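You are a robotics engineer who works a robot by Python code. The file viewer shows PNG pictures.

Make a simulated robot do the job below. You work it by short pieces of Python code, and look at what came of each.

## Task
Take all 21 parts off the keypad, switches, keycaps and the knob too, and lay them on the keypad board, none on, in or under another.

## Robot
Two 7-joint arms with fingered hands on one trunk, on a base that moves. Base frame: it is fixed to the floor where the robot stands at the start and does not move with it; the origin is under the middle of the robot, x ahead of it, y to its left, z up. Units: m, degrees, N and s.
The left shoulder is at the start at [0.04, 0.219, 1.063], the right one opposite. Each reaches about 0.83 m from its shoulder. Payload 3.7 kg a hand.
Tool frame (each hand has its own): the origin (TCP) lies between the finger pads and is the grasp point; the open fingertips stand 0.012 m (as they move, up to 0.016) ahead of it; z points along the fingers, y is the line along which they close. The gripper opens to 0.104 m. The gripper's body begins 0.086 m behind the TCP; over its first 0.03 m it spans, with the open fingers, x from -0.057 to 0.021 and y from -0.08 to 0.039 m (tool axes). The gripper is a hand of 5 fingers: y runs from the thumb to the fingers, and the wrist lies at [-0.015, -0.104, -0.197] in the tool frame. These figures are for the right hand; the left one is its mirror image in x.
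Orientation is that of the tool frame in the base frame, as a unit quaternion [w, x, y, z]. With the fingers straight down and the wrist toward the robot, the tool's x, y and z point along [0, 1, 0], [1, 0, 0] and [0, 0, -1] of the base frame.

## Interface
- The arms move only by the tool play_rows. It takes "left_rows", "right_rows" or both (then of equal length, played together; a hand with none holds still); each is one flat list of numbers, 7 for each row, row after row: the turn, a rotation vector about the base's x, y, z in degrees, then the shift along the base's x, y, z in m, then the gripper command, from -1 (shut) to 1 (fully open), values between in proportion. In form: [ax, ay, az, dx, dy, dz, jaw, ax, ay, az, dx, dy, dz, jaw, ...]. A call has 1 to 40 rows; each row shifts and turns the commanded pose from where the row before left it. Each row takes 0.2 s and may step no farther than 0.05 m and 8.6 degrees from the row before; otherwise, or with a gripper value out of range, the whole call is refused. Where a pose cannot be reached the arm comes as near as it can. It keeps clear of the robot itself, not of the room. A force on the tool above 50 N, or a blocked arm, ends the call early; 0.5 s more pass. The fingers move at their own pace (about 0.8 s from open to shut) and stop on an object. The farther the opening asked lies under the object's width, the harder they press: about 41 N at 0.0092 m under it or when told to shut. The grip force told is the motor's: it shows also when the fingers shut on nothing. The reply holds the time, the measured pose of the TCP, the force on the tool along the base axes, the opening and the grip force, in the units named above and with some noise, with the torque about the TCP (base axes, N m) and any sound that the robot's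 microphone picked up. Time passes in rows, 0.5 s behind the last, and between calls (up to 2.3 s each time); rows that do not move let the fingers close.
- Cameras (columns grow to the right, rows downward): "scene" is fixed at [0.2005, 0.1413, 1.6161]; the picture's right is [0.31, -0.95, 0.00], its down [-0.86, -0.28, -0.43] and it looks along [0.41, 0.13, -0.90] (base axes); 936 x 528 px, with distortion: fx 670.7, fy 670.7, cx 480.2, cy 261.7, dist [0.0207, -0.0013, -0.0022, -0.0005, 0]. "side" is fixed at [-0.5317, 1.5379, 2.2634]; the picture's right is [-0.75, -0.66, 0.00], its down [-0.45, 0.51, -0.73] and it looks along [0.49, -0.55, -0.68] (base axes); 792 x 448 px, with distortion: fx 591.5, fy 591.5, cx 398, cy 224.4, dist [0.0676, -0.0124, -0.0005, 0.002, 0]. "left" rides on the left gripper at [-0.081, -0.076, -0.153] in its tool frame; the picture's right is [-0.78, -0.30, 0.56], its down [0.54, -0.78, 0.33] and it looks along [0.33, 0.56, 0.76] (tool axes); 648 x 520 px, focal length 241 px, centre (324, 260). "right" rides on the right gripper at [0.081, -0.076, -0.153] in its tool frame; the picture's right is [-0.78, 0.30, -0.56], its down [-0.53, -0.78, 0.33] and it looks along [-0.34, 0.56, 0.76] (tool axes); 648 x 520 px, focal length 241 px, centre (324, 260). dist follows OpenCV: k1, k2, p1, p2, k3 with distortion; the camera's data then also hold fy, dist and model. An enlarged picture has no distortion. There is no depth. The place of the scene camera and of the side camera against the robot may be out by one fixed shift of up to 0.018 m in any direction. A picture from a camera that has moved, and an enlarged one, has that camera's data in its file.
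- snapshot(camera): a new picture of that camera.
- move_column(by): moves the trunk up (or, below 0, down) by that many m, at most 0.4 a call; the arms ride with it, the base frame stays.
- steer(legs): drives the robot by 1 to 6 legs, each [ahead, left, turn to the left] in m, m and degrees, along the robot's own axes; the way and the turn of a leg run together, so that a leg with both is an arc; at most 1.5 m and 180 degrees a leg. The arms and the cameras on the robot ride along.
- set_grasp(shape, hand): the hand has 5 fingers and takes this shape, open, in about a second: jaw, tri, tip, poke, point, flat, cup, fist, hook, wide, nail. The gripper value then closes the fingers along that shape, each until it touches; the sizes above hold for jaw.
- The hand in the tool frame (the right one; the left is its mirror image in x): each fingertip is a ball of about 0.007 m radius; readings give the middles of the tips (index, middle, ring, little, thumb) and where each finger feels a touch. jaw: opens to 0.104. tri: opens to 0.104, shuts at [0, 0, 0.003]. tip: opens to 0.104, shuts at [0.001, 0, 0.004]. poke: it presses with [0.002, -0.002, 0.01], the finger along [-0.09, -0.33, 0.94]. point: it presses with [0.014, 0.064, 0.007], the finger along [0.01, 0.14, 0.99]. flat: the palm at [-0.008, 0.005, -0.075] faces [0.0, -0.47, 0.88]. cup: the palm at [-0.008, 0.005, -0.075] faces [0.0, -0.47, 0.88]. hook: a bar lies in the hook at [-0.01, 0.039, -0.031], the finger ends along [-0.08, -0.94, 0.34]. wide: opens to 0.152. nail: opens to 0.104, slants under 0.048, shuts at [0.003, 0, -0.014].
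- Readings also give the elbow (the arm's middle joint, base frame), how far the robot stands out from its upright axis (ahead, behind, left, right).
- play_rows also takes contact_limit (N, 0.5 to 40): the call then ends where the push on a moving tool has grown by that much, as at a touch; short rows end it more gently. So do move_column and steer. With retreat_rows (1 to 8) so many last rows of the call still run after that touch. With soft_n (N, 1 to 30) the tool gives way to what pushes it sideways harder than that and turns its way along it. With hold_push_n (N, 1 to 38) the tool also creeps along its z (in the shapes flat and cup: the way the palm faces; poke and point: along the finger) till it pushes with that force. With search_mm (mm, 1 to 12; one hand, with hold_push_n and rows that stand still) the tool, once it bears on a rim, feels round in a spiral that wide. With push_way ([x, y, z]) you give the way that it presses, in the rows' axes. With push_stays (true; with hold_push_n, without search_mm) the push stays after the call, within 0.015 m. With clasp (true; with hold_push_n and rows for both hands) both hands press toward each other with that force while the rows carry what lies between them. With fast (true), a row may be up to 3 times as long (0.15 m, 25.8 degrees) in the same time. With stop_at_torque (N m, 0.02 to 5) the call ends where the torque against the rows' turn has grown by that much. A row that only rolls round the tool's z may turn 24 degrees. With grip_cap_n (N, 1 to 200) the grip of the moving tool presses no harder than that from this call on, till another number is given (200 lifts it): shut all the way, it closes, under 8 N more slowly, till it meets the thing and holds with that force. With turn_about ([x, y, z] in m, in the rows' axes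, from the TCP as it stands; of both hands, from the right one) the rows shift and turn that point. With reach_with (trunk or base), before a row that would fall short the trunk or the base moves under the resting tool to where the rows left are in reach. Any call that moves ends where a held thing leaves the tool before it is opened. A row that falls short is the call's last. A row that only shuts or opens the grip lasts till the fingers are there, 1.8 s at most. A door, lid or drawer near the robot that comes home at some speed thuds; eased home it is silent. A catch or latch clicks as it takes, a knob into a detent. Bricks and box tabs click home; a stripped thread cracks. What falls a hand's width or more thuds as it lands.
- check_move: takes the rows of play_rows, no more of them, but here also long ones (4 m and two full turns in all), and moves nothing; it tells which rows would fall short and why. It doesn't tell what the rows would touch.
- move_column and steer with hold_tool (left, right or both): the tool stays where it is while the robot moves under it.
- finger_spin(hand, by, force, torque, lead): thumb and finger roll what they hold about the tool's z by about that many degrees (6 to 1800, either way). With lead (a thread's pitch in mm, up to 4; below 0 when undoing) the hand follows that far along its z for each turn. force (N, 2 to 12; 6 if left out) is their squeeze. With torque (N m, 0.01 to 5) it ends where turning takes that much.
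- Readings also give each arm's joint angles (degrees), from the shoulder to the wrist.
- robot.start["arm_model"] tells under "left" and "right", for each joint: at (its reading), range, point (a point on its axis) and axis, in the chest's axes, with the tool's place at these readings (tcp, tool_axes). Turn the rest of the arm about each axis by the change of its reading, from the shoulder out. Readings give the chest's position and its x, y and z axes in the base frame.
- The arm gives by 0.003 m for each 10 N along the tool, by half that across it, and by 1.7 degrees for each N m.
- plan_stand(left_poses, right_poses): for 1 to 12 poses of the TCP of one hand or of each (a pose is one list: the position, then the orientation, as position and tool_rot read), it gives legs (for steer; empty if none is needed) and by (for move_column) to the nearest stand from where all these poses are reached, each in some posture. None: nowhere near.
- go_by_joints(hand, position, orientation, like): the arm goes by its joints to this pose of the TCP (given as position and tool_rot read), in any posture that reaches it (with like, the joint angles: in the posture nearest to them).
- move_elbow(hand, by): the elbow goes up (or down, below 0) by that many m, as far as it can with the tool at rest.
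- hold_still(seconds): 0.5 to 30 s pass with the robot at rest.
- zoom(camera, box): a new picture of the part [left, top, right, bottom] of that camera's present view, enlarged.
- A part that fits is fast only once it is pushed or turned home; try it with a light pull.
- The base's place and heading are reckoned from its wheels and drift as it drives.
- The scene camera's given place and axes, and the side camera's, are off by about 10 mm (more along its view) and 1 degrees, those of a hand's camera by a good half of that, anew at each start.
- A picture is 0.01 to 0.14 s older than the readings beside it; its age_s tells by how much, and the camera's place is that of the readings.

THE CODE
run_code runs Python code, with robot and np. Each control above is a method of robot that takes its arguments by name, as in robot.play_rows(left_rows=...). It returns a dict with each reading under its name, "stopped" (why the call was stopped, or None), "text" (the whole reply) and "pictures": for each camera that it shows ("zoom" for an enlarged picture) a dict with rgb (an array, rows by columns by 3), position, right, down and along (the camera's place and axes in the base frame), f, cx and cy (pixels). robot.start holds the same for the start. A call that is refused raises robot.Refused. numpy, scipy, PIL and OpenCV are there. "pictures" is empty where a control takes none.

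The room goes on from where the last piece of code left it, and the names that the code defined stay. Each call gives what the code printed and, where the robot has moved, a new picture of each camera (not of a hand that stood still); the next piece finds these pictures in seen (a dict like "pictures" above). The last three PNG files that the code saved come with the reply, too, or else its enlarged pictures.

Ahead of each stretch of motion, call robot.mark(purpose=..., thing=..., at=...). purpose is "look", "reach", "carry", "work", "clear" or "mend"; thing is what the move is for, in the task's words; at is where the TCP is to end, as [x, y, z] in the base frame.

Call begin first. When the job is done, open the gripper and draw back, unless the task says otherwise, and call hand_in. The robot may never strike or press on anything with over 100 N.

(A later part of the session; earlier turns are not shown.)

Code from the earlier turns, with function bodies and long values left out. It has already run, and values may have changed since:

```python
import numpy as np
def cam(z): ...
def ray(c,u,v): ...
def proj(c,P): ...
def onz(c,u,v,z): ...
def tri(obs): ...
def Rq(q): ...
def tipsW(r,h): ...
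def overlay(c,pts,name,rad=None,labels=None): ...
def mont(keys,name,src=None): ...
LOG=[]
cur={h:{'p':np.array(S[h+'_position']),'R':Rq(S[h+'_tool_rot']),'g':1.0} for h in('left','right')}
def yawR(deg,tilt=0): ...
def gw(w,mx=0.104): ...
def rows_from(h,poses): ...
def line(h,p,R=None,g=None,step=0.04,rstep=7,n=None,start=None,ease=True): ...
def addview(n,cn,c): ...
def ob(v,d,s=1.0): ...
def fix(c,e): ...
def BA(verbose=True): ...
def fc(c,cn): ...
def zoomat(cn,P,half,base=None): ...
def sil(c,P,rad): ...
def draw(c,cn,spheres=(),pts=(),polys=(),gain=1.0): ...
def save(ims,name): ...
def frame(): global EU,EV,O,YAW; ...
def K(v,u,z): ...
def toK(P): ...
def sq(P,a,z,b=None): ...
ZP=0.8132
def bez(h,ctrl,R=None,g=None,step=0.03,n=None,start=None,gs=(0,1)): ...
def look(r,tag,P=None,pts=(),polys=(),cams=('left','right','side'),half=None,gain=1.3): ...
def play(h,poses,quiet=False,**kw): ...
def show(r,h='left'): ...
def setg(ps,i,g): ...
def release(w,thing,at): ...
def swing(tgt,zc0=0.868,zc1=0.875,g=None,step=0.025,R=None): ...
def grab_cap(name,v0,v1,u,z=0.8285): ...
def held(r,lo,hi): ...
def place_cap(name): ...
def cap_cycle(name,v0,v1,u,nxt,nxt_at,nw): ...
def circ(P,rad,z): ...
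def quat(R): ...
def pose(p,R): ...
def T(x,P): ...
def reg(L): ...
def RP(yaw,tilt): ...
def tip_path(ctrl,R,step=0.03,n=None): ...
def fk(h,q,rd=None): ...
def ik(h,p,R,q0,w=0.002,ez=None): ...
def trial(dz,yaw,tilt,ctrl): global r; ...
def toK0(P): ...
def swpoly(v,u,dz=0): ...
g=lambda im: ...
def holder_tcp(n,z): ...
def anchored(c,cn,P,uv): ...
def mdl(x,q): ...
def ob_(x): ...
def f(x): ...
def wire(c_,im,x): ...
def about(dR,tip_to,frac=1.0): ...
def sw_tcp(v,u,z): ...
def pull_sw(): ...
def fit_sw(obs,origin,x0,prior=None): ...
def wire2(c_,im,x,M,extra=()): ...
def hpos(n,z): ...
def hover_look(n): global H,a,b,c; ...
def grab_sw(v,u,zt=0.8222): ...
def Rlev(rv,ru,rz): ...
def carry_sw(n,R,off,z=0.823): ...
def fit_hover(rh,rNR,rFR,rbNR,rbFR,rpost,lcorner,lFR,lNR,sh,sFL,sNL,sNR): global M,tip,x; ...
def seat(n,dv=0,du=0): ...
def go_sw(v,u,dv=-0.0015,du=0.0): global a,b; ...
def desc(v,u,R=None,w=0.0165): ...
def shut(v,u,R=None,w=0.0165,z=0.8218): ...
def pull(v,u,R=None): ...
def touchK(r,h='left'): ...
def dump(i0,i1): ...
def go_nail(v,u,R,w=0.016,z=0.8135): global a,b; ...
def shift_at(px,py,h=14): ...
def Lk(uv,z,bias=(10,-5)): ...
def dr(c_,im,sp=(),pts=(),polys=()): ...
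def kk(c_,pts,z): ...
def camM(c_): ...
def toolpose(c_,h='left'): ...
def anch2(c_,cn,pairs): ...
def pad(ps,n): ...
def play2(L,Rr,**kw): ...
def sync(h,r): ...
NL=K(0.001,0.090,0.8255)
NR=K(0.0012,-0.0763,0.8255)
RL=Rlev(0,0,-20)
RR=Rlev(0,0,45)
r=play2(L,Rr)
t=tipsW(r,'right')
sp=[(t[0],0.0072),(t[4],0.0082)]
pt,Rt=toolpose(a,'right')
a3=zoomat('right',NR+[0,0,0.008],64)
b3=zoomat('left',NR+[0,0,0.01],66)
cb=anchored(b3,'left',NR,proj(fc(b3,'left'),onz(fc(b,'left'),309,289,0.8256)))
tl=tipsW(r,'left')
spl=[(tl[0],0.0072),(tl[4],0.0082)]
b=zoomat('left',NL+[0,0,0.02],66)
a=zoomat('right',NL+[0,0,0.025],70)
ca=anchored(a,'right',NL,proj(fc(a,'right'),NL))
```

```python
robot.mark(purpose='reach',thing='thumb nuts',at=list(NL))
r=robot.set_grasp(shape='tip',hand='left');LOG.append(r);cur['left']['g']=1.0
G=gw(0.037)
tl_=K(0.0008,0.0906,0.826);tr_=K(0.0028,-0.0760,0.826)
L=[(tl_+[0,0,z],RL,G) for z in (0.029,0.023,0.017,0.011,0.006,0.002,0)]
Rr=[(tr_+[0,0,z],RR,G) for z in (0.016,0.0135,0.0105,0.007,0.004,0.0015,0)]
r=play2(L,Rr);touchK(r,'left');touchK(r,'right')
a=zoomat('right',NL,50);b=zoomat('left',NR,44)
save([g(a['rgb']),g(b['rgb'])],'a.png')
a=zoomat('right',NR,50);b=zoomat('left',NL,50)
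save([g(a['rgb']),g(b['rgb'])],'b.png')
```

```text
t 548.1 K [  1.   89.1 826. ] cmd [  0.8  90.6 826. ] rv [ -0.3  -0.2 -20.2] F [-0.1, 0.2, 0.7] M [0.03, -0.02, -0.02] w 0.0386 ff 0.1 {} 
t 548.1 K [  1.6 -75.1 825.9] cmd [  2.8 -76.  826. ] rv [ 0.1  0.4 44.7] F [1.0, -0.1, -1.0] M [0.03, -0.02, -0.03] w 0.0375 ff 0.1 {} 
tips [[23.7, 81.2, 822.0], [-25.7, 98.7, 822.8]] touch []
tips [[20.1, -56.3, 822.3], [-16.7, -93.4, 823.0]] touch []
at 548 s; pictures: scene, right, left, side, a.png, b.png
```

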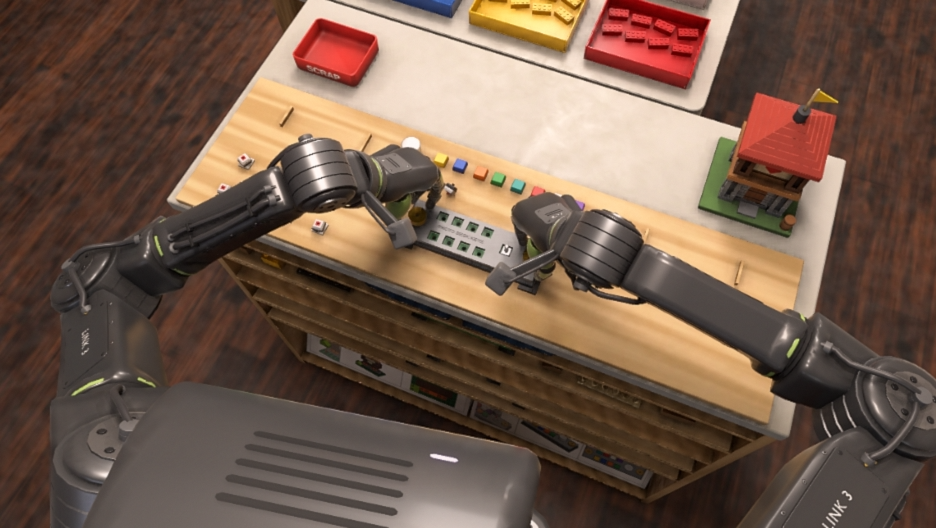

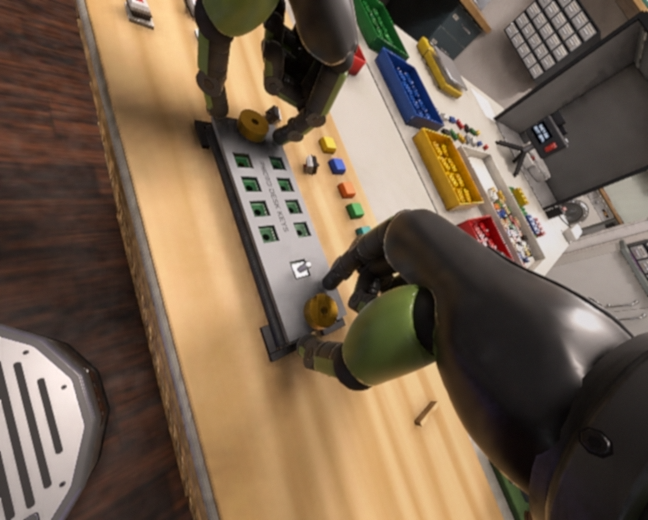

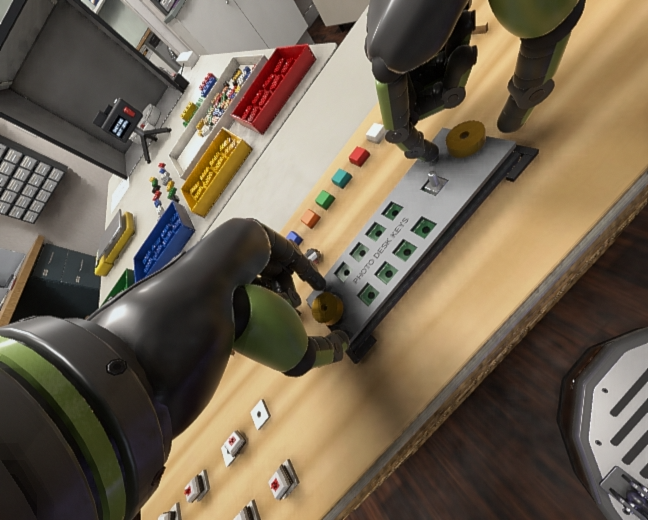

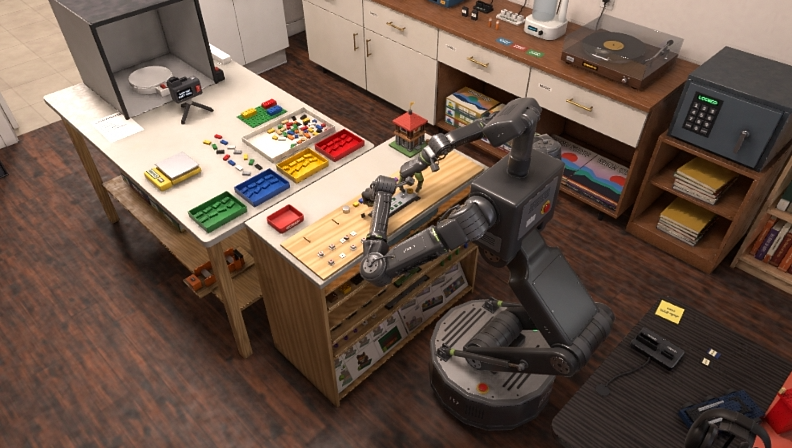

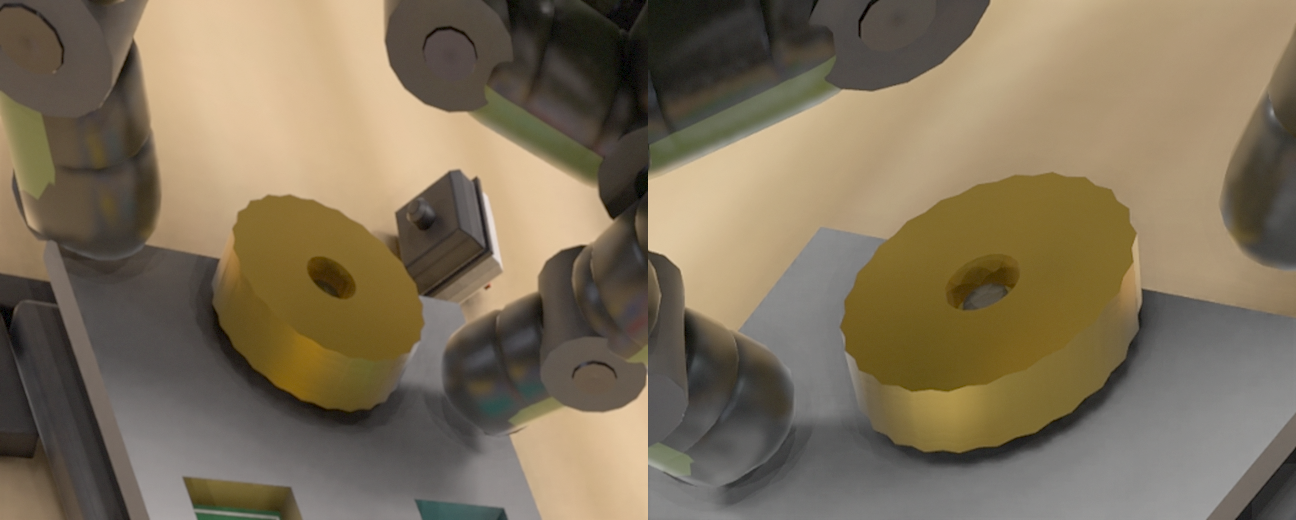

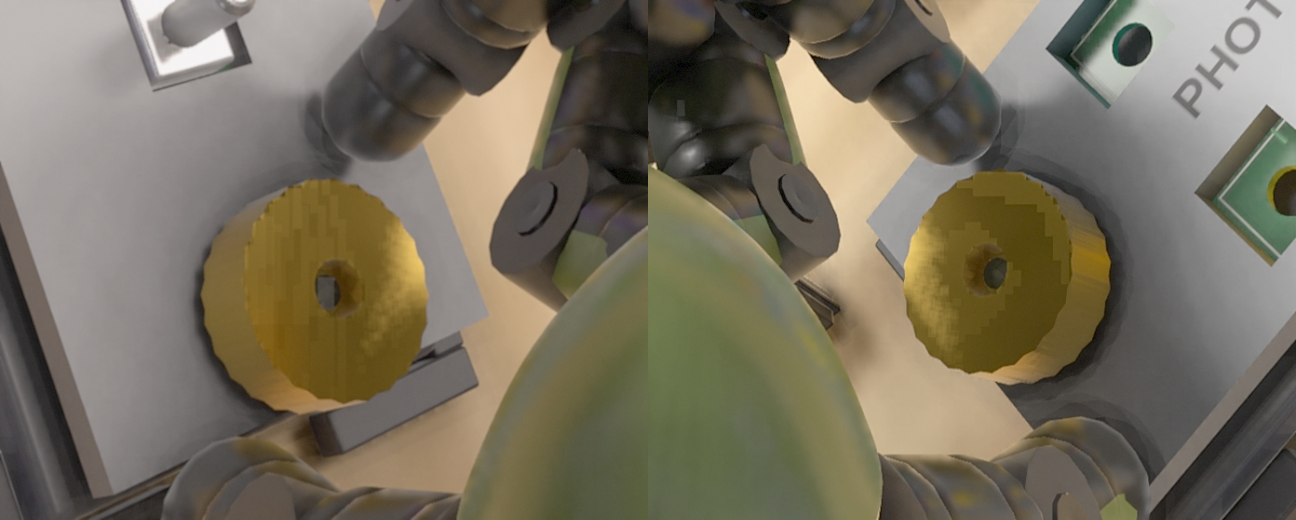

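```python
bq0=zoomat('left',NR,30)
robot.mark(purpose='work',thing='right thumb nut',at=list(NR))
r=robot.finger_spin(hand='right',by=-360,lead=-1.0,force=8);LOG.append(r)
print(r['text'])
bq1=zoomat('left',NR,30)
save([g(bq0['rgb']),g(bq1['rgb'])],'a.png')
```

```text
t: 581.5
left_position: [0.6003, 0.3816, 0.8258]
left_tool_rot: [0.003, 0.839, 0.544, 0.0]
left_force: [-0.1, -0.4, -0.4]
left_mean force: [0.06, -0.13, 0.17]
left_moment: [0.0, -0.02, 0.0]
left_grip_width: 0.0393
left_finger_force: 0.1
left_shape: tip
left_fingertips: [[0.0009, 0.0262, 0.0035], [0.0085, -0.004, -0.0473], [0.0243, -0.0077, -0.0543], [0.036, -0.0076, -0.0619], [-0.001, -0.0272, 0.0028]]
left_joint angles: [44.7, 45.2, -41.6, 120.4, 48.9, -82.6, 29.9]
left_elbow: [0.3503, 0.6565, 0.9049]
right_position: [0.5907, 0.2166, 0.8281]
right_tool_rot: [-0.001, 0.418, 0.908, -0.005]
right_force: [-0.1, -0.3, -0.6]
right_mean force: [0.1, -0.11, -0.37]
right_moment: [0.03, -0.01, 0.03]
right_grip_width: 0.0313
right_finger_force: 0.1
right_shape: tip
right_fingertips: [[-0.0002, 0.0237, 0.0046], [-0.0086, -0.0042, -0.0478], [-0.0248, -0.0066, -0.0546], [-0.0358, -0.0077, -0.0616], [0.0002, -0.0238, 0.0034]]
right_joint angles: [107.4, 26.1, -117.3, 111.5, -116.2, 42.1, -119.9]
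right_elbow: [0.454, -0.1236, 1.1408]
trunk travel left (down, up): [-0.3, 0.171]
robot x, y, heading: [0.1319, 0.2176, -0.4]
stands out: [0.518, 0.398, 0.512, 0.413]
chest position: [0.1347, 0.2204, 1.0632]
chest axes: [[1.0, -0.0013, -0.0018], [0.0013, 1.0, -0.0007], [0.0018, 0.0007, 1.0]]
fingers rolled: -360.0
strokes: 3
at 581 s; pictures: scene, right, side, a.png
```

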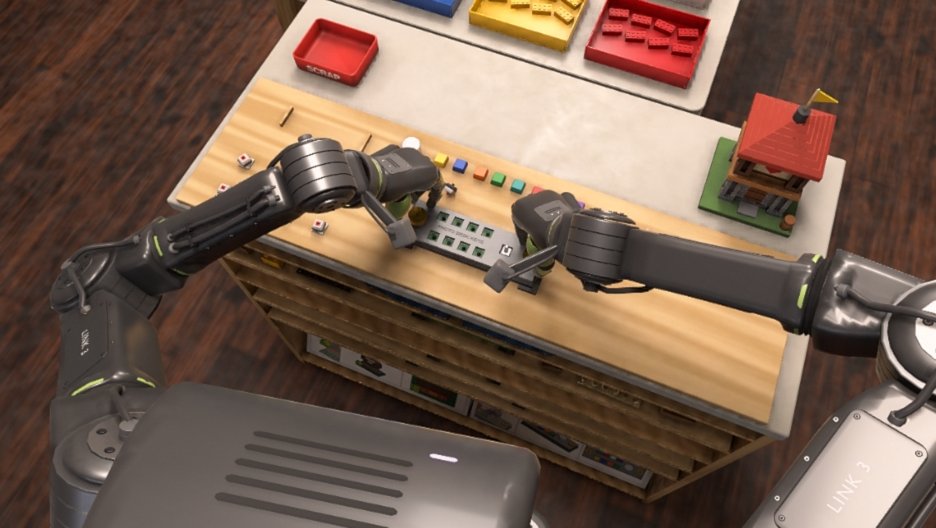

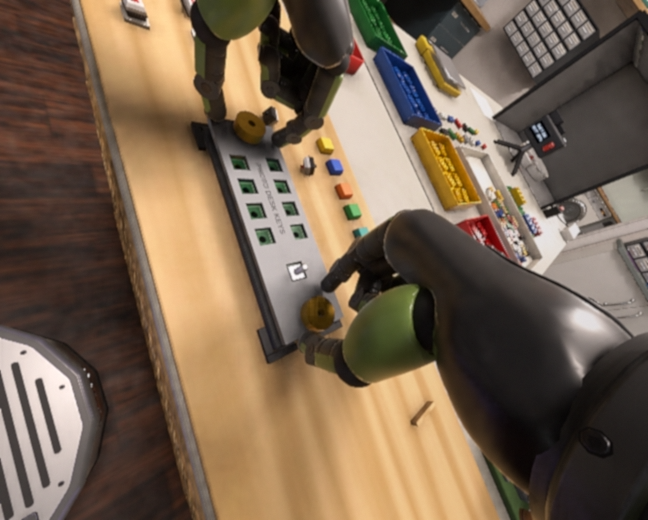

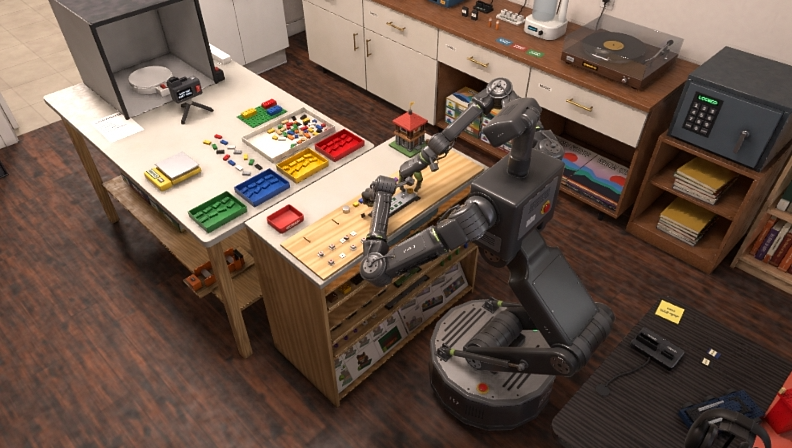

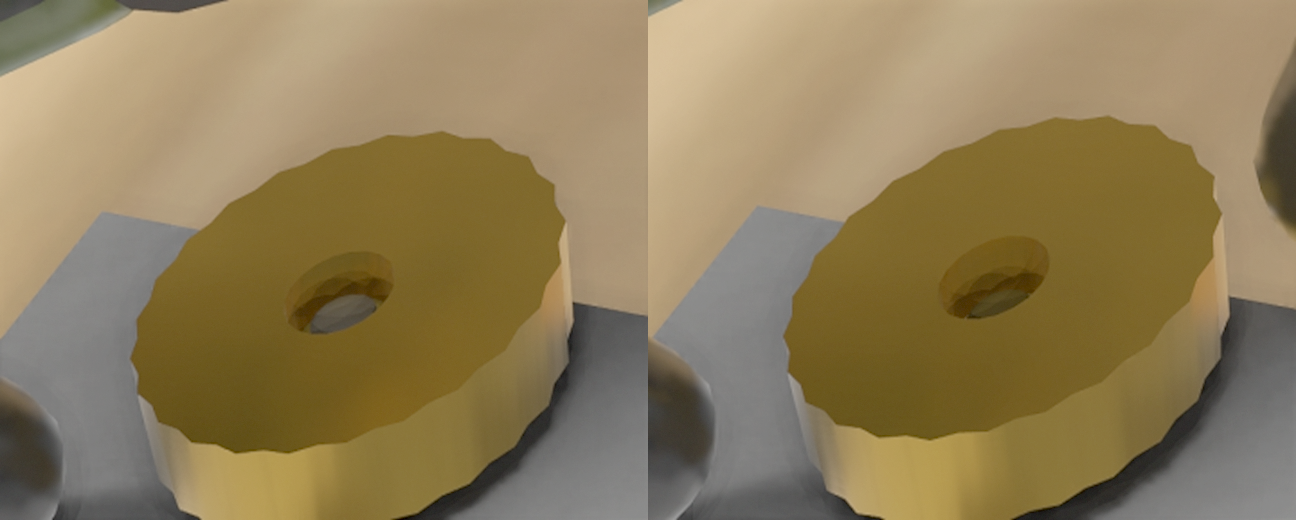

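```python
sync('right',r);cur['right']['g']=gw(0.0313);show(r,'right')
c0=anchored(bq0,'left',K(0.0305,-0.0885,ZP),(102,212));c1_=anchored(bq1,'left',K(0.0305,-0.0885,ZP),(757-648,206))
def zon(c_,uv,P):
    o,d_=ray(c_,*uv);s=((P-o)[:2]@d_[:2])/(d_[:2]@d_[:2]);return (o+d_*s)[2]
print(zon(c0,(339,292),NR),zon(c1_,(994-648,277),NR))
a=zoomat('right',NR,22);d=zoomat('scene',NL,14)
save([g(a['rgb']),g(d['rgb'])],'a.png')
c=zoomat('side',NR,14);save([g(c['rgb'])],'b.png')
```

```text
t 581.5 K [  2.6 -75.8 828.1] cmd [  2.6 -75.8 828.1] rv [-0.3  0.5 44.5] F [-0.1, -0.3, -0.6] M [0.03, -0.01, 0.03] w 0.0313 ff 0.1 {} 
0.8255347930278749 0.82626042016763
at 581 s; pictures: a.png, b.png
```

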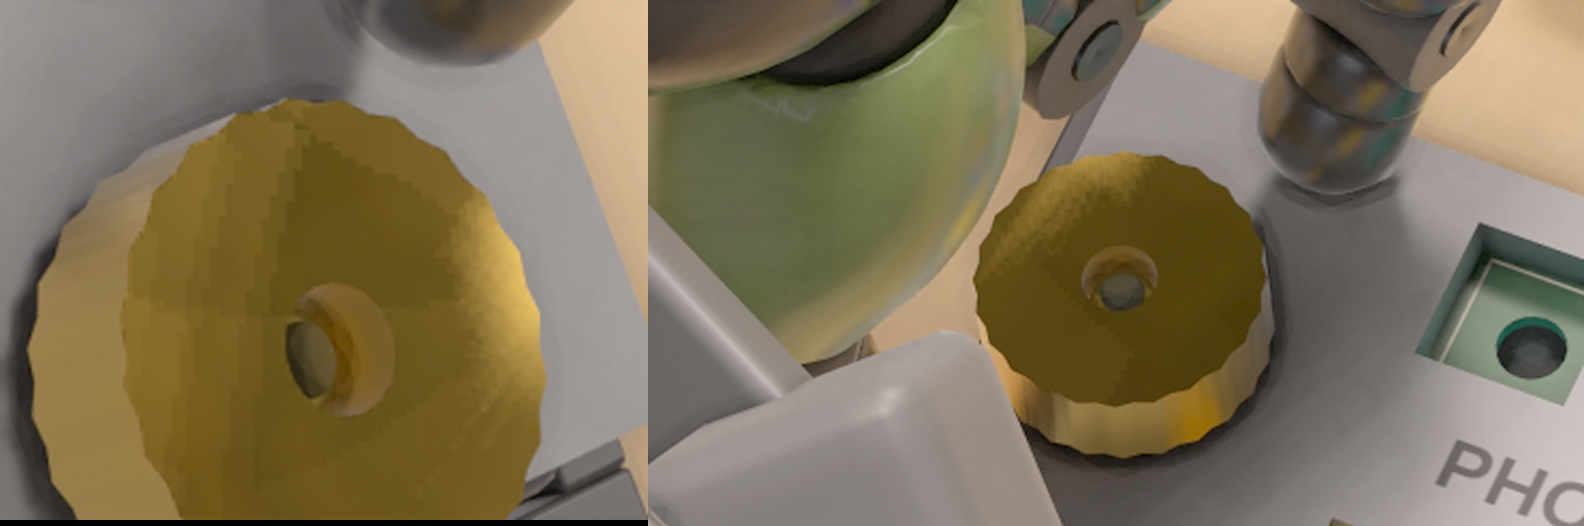

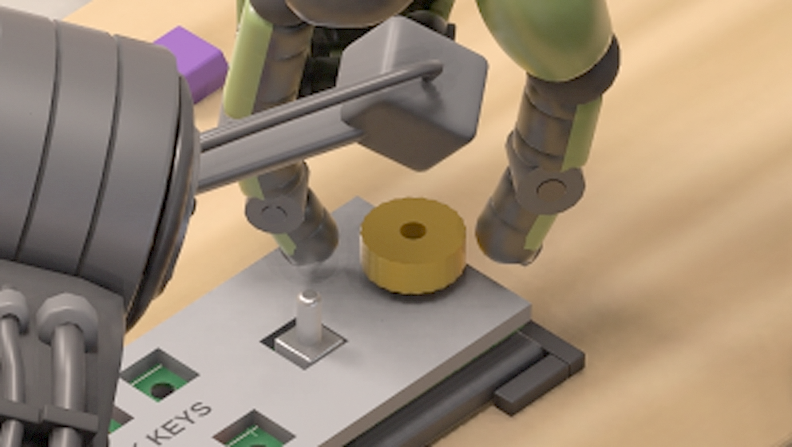

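```python
robot.mark(purpose='work',thing='right thumb nut',at=list(NR+[0,0,0.005]))
r=robot.finger_spin(hand='right',by=-1080,lead=-0.65,force=8);LOG.append(r)
print(r['text'][r['text'].index('right_position'):])
sync('right',r);show(r,'right')
bq1=zoomat('left',NR,44);c=zoomat('side',NR,14)
save([g(bq1['rgb']),g(c['rgb'])],'a.png')
```

```text
right_position: [0.5926, 0.2159, 0.8382]
right_tool_rot: [0.007, 0.811, 0.585, 0.0]
right_force: [1.6, 1.3, 0.4]
right_mean force: [1.54, -0.08, 0.56]
right_moment: [0.04, 0.0, 0.01]
right_grip_width: 0.0
right_finger_force: 8.0
right_shape: tip
right_fingertips: [[0.0015, 0.0074, 0.005], [-0.0094, -0.0026, -0.0596], [-0.0253, -0.005, -0.0653], [-0.0369, -0.0061, -0.0709], [0.0003, -0.0122, 0.0037]]
right_touch: [[-0.0022, 0.0103, 0.0124], -, -, -, [-0.0011, -0.0153, 0.0121]]
right_joint angles: [106.0, 10.1, -111.7, 107.6, -114.6, 84.6, -60.8]
right_elbow: [0.4756, -0.0372, 1.1426]
trunk travel left (down, up): [-0.3, 0.171]
robot x, y, heading: [0.1319, 0.2176, -0.4]
stands out: [0.518, 0.398, 0.513, 0.32]
chest position: [0.1331, 0.2209, 1.0622]
chest axes: [[1.0, -0.0013, -0.0019], [0.0013, 1.0, -0.0013], [0.0019, 0.0013, 1.0]]
fingers rolled: -494.0
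strokes: 4
stopped: the grip shut on nothing
t 629.2 K [  4.5 -76.4 838.2] cmd [  4.5 -76.4 838.2] rv [ -0.6  -0.5 -14.5] F [1.6, 1.3, 0.4] M [0.04, 0.0, 0.01] w 0.0 ff 8.0 {'right_touch': [[-0.0022, 0.0103, 0.0124], None, None, None, [-0.0011, -0.0153, 0.0121]]} STOP the grip shut on nothing
at 629 s; pictures: scene, right, side, a.png
```

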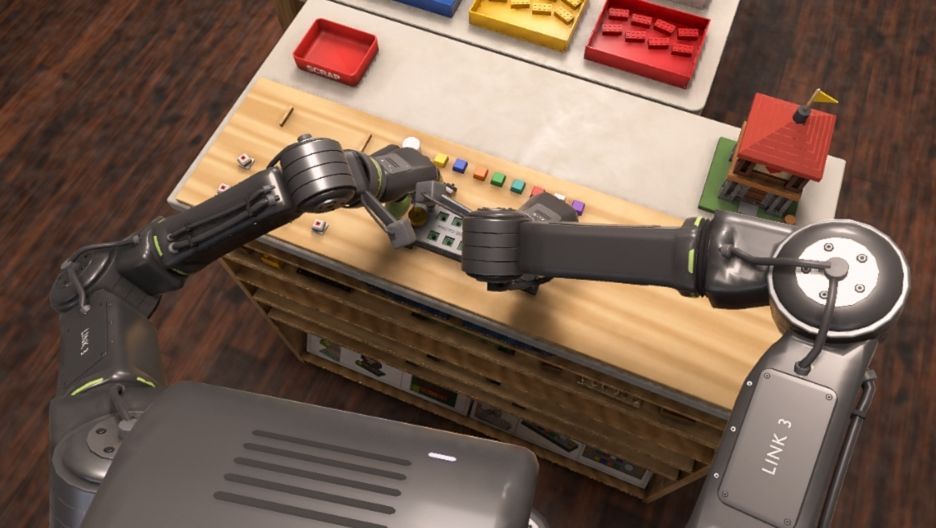

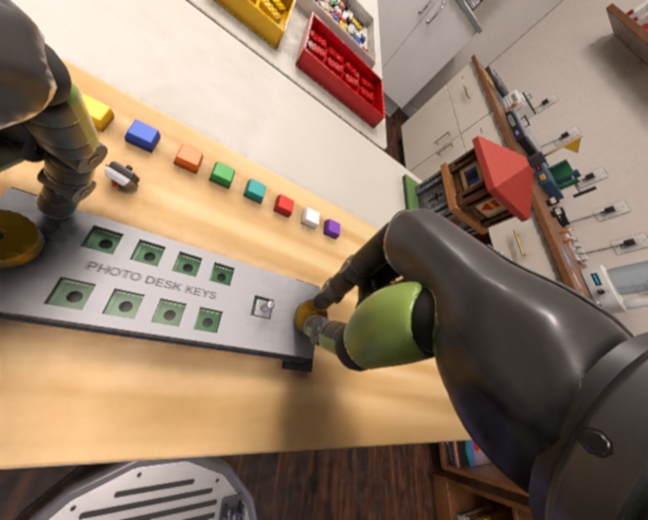

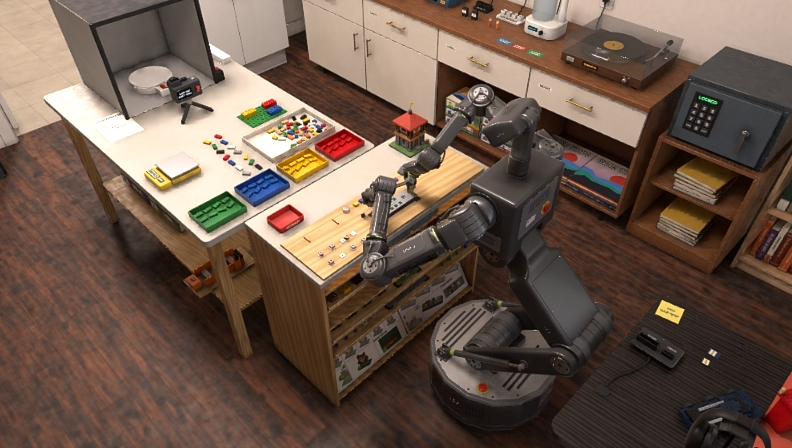

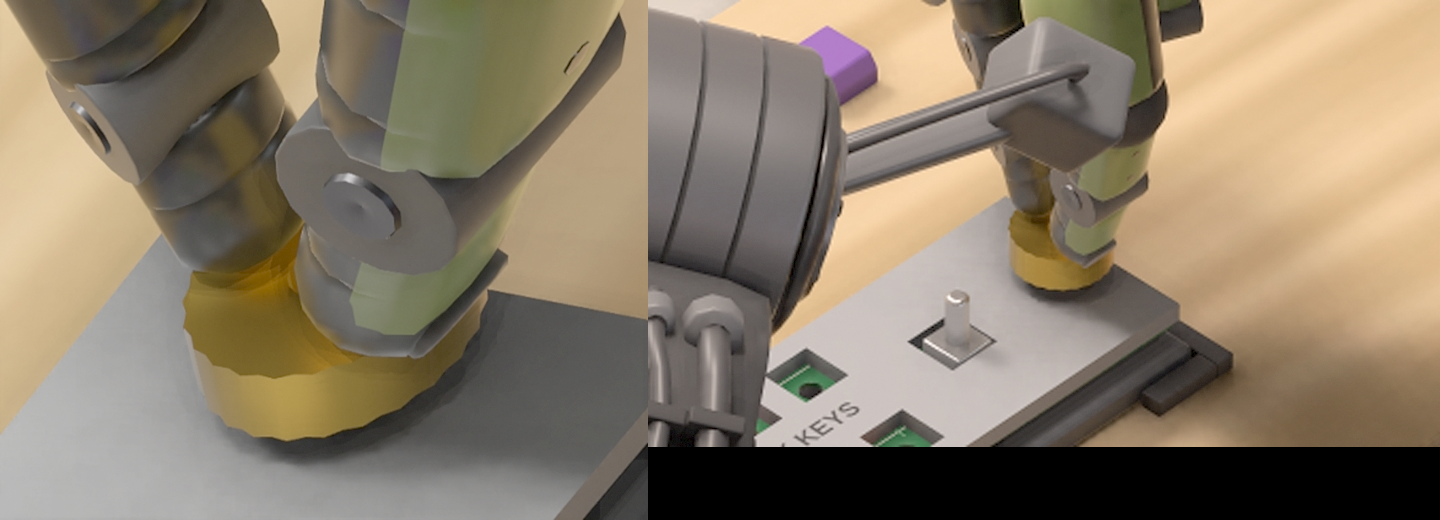

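```python
cur['right']['g']=-1
Rr0=Rlev(0,0,-14.5)
pc=K(0.0025,-0.0760,0.8265)
robot.mark(purpose='mend',thing='right thumb nut',at=list(pc))
p=cur['right']['p']
r=play('right',[(p+[0,0,0.002],cur['right']['R'],gw(0.036))]*2,grip_cap_n=8)
if r['stopped']: r=play('right',[(cur['right']['p']+[0,0,0.002],cur['right']['R'],gw(0.036))]*2)
r=play('right',[(pc+[0,0,z],Rr0,gw(0.036)) for z in (0.010,0.006,0.0025,0)],contact_limit=4);touchK(r,'right')
r=play('right',[(pc,Rr0,-1)]*2,grip_cap_n=8);touchK(r,'right')
bq0=zoomat('left',NR,44);c=zoomat('side',NR,14)
save([g(bq0['rgb']),g(c['rgb'])],'a.png')
```

```text
t 630.1 K [  5.1 -77.7 840.4] cmd [  4.5 -76.4 840.2] rv [ -0.6  -0.5 -14.5] F [0.4, -0.5, -0.5] M [0.04, -0.02, 0.01] w 0.0342 ff 0.1 {} 
t 631.2 K [  2.6 -76.1 827. ] cmd [  2.5 -76.  826.5] rv [  0.    0.  -14.8] F [0.0, -0.2, -0.2] M [-0.01, 0.01, 0.02] w 0.0376 ff 0.0 {} 
tips [[27.6, -83.1, 822.9], [-22.4, -69.4, 824.5]] touch []
t 633.1 K [  2.3 -76.2 826.8] cmd [  2.5 -76.  826.5] rv [  0.    0.  -14.8] F [-1.4, 0.1, 0.6] M [0.02, 0.0, -0.01] w 0.0226 ff 8.1 {'right_touch': [[0.0015, 0.0131, 0.0023], None, None, None, [0.0, -0.0121, 0.0029]]} 
tips [[19.2, -80.8, 824.0], [-15.1, -71.6, 823.7]] touch [(0, [15.3, -78.1, 824.5]), (4, [-9.4, -73.1, 823.9])]
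at 633 s; pictures: scene, right, side, a.png
```

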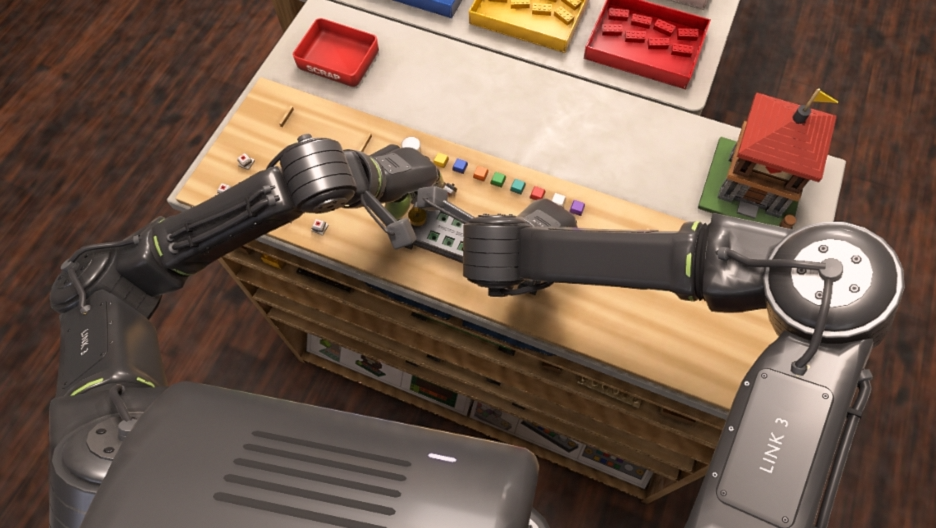

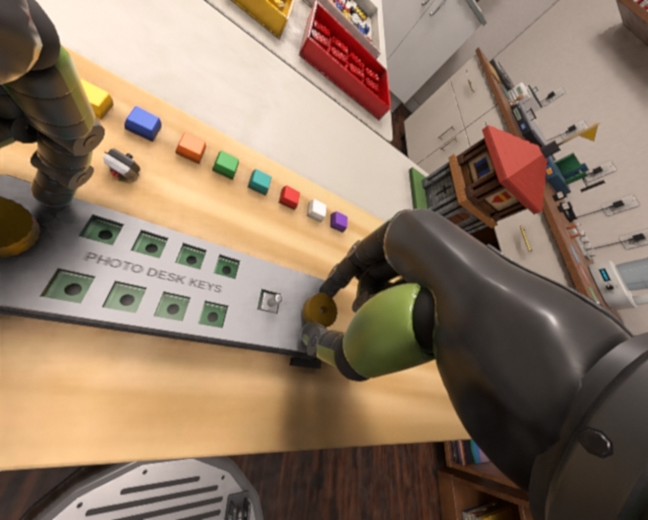

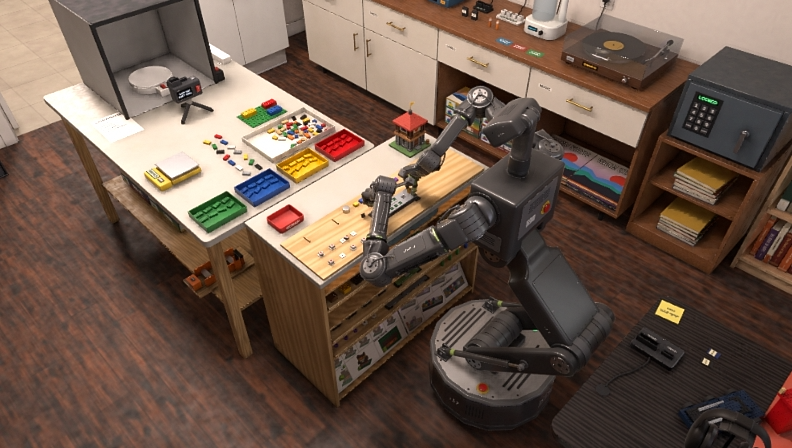

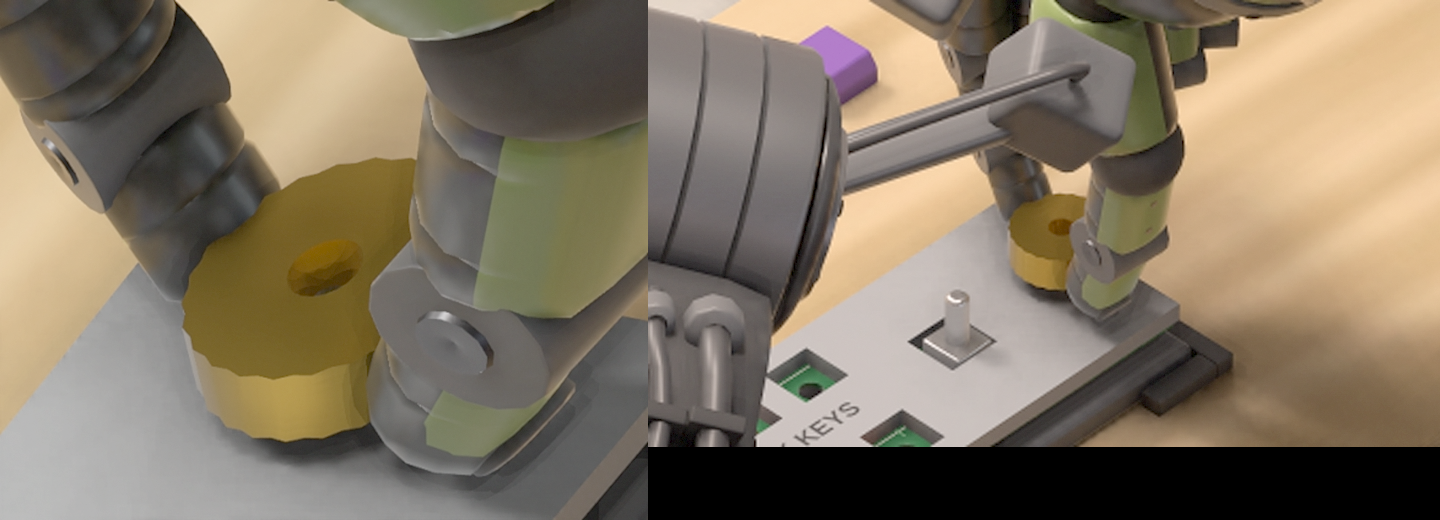

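```python
robot.mark(purpose='work',thing='right thumb nut',at=list(pc+[0,0,0.002]))
r=play('right',[(pc+[0,0,z],Rr0,-1) for z in (0.001,0.002,0.003)],contact_limit=3);touchK(r,'right');print(r['right_mean force'])
bq1=zoomat('left',NR,44);c=zoomat('side',NR,14)
save([g(bq1['rgb']),g(c['rgb'])],'a.png')
```

```text
t 634.4 K [  2.5 -76.3 827.2] cmd [  2.5 -76.  827.2] rv [  0.    0.  -14.8] F [-0.8, 0.9, -0.6] M [0.02, -0.01, 0.0] w 0.0226 ff 8.1 {'right_touch': [[0.002, 0.0116, 0.0035], None, None, None, [-0.0004, -0.0125, 0.0024]]} STOP stopped in row 3 (right hand): the force on the tool changed by as much as was asked; the commanded pose now lies on the row's line, as far along as the tool got
tips [[18.5, -80.8, 823.7], [-14.9, -71.7, 824.1]] touch [(0, [14.2, -77.4, 823.7]), (4, [-9.7, -73.5, 824.8])]
Traceback (most recent call last):
  File "code233", line 2, in <module>
    r=play('right',[(pc+[0,0,z],Rr0,-1) for z in (0.001,0.002,0.003)],contact_limit=3);touchK(r,'right');print(r['right_mean force'])
                                                                                                               ~^^^^^^^^^^^^^^^^^^^^
KeyError: 'right_mean force'
at 634 s; pictures: scene, side
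```

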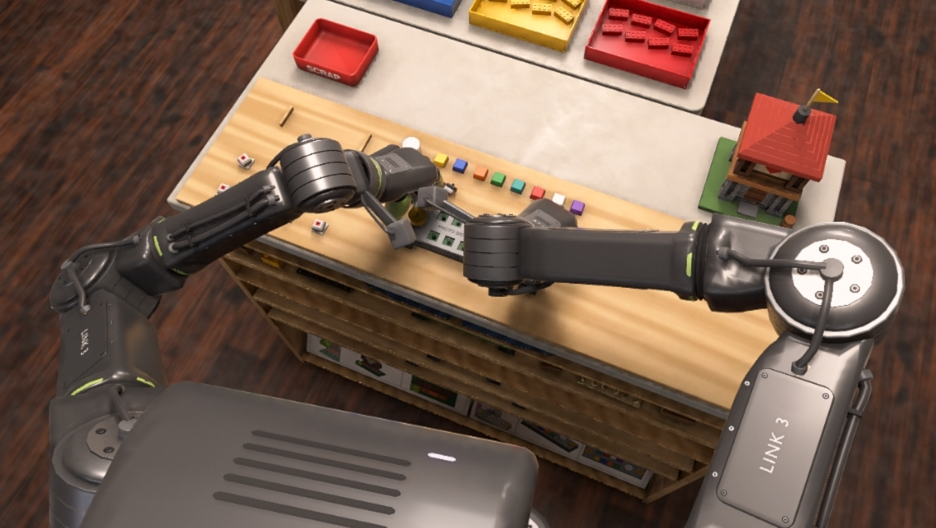

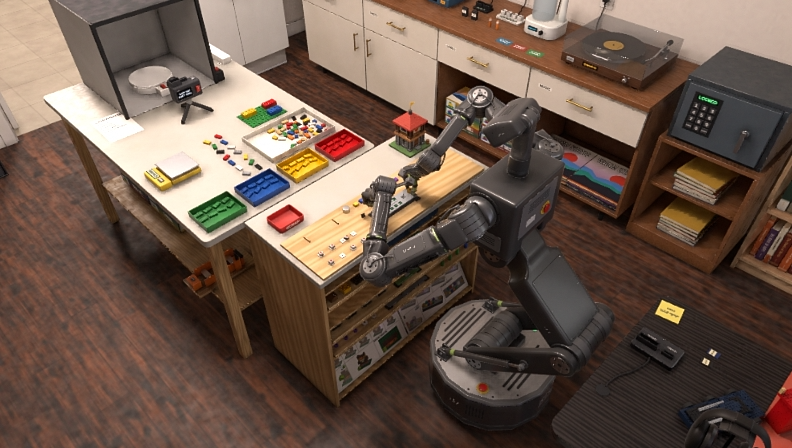

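```python
E5=np.cumsum([0.14,0.235,0.25,0.235,0.14])
GO=gw(0.033)
def roll(p,y0,y1,G): return [(p,Rlev(0,0,y0+(y1-y0)*s),G) for s in E5]
pl=cur['left']['p'].copy();pr=cur['right']['p'].copy()
print(toK(pl),toK(pr))
L=roll(pl,-20,-115,gw(0.035));Rr=roll(pr,-14.5,68,-1)
L+=[(pl,L[-1][1],-1)];Rr+=[(pr,Rr[-1][1],GO)]
robot.mark(purpose='work',thing='thumb nuts',at=list(pl))
r=play2(L,Rr,grip_cap_n=16);touchK(r,'left');touchK(r,'right');print(r['left_joint angles'],r['right_joint angles'],r['left_elbow'],r['right_elbow'])
```

```text
[0.0008 0.0906 0.826 ] [ 0.0025 -0.076   0.8272]
t 637.0 K [  1.2  89.2 824.5] cmd [  0.8  90.6 826. ] rv [  -0.4   -0.2 -115.4] F [1.1, 0.1, 0.0] M [-0.02, 0.0, 0.01] w 0.0179 ff 15.9 {'left_touch': [[-0.0008, 0.0131, 0.0039], None, None, None, [-0.0002, -0.0125, 0.0027]]} 
t 637.0 K [  3.4 -78.  826.5] cmd [  2.5 -76.  827.2] rv [ 0.2 -0.3 67.8] F [0.2, -0.2, 0.1] M [0.0, 0.0, 0.01] w 0.0317 ff 0.0 {} 
tips [[-6.0, 75.7, 820.6], [7.3, 103.8, 821.5]] touch [(0, [-5.1, 77.6, 820.7]), (4, [6.4, 100.5, 821.7])]
tips [[12.7, -56.4, 822.7], [-5.4, -100.5, 823.5]] touch []
[60.7, 34.0, -47.7, 80.2, 99.0, -102.1, -76.4] [109.3, 27.4, -121.8, 105.5, -87.1, 27.4, -166.8] [0.4133, 0.6069, 0.9418] [0.4516, -0.1316, 1.1461]
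at 637 s; pictures: scene, right, left, side
```

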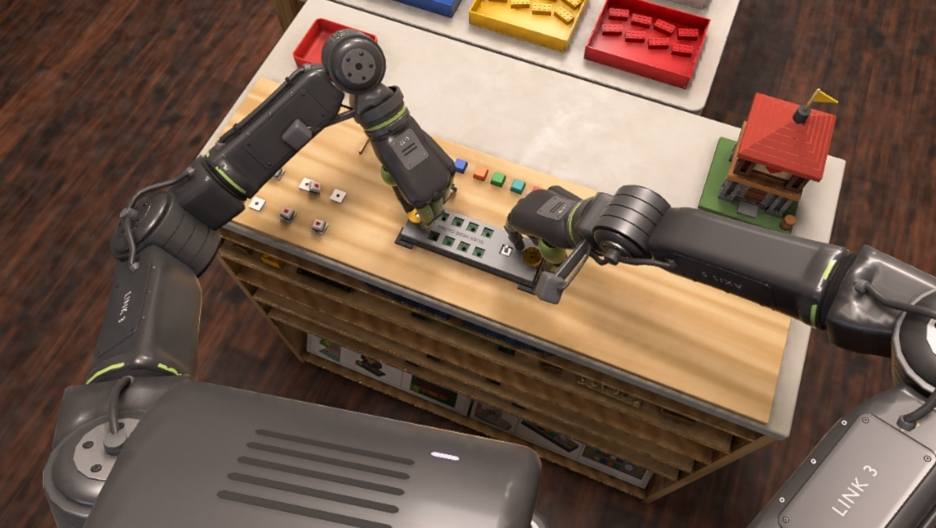

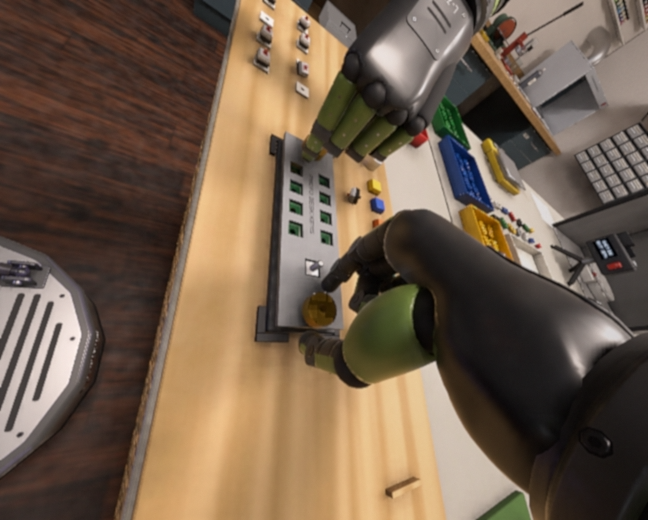

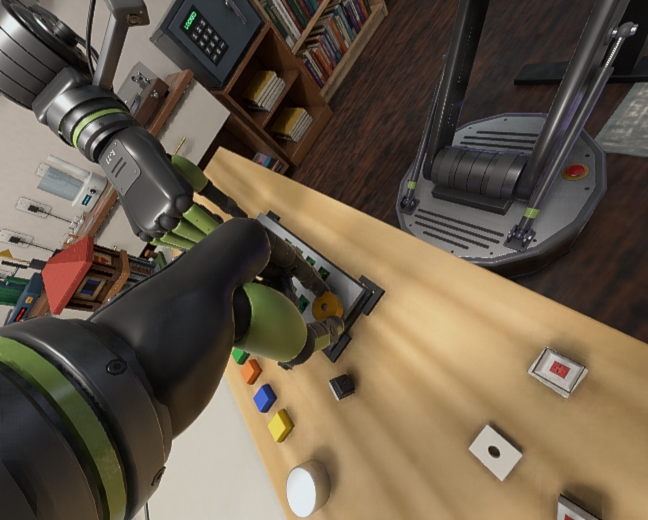

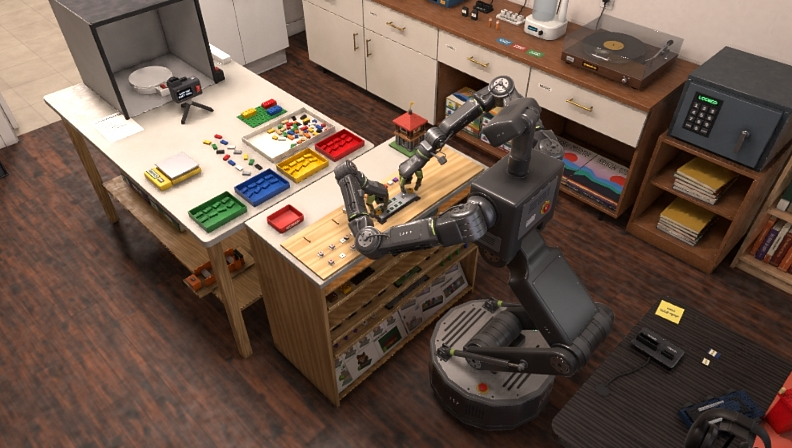

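```python
def nutpics():
    return [zoomat('side',NL,10),zoomat('side',NR,10),zoomat('left',NL,26),zoomat('right',NR,26)]
def cycles(n,dzl=0,dzr=0,cap=9,YL=(-115,-25),YR=(-10,68)):
    global pl,pr
    L=[];Rr=[]
    if dzl or dzr:
        pl=pl+[0,0,dzl];pr=pr+[0,0,dzr]
    for i in range(n):
        l=roll(pl,YL[0],YL[1],-1);rr=roll(pr,YR[1],YR[0],GO)
        if i==0 and (dzl or dzr):
            l=[(pl,Rlev(0,0,YL[0]+3),-1)]+roll(pl,YL[0]+3,YL[1],-1);rr=[(pr,Rlev(0,0,YR[1]-3),GO)]+roll(pr,YR[1]-3,YR[0],GO)
        L+=l+[(pl,l[-1][1],GO)];Rr+=rr+[(pr,rr[-1][1],-1)]
        l=roll(pl,YL[1],YL[0],GO);rr=roll(pr,YR[0],YR[1],-1)
        L+=l+[(pl,l[-1][1],-1)];Rr+=rr+[(pr,rr[-1][1],GO)]
    robot.mark(purpose='work',thing='thumb nuts',at=list(pl))
    r=play2(L,Rr,grip_cap_n=cap);touchK(r,'left');touchK(r,'right');print(r['left_elbow'],r['right_elbow'],r['right_joint angles'])
    return r
N0=nutpics()
r=cycles(2,cap=14)
N1=nutpics()
save([g(q['rgb']) for q in (N0[0],N1[0])],'a.png');save([g(q['rgb']) for q in (N0[1],N1[1])],'b.png');save([g(q['rgb']) for q in (N0[2],N1[2],N1[3])],'c.png')
```

```text
t 646.9 K [ -0.2  89.  824.6] cmd [  0.8  90.6 826. ] rv [  -0.5   -0.1 -115.5] F [-0.8, -0.9, 1.1] M [0.04, 0.03, -0.02] w 0.0213 ff 13.5 {'left_touch': [[0.0002, 0.0123, 0.003], None, None, None, [0.0001, -0.0128, 0.0031]]} 
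t 646.9 K [  3.1 -77.9 826.8] cmd [  2.5 -76.  827.2] rv [ 0.2  0.3 67.7] F [0.4, -0.3, 0.0] M [0.03, -0.03, 0.02] w 0.0363 ff 0.1 {} 
tips [[-6.6, 74.5, 822.2], [7.3, 105.0, 821.6]] touch [(0, [-5.3, 77.8, 821.7]), (4, [5.4, 100.4, 821.4])]
tips [[12.1, -56.4, 823.0], [-5.9, -99.7, 825.1]] touch []
[0.4144, 0.6075, 0.9467] [0.4516, -0.1258, 1.1495] [110.0, 26.8, -122.5, 105.3, -86.1, 27.3, -166.9]
at 647 s; pictures: scene, right, left, side, a.png, b.png, c.png
```

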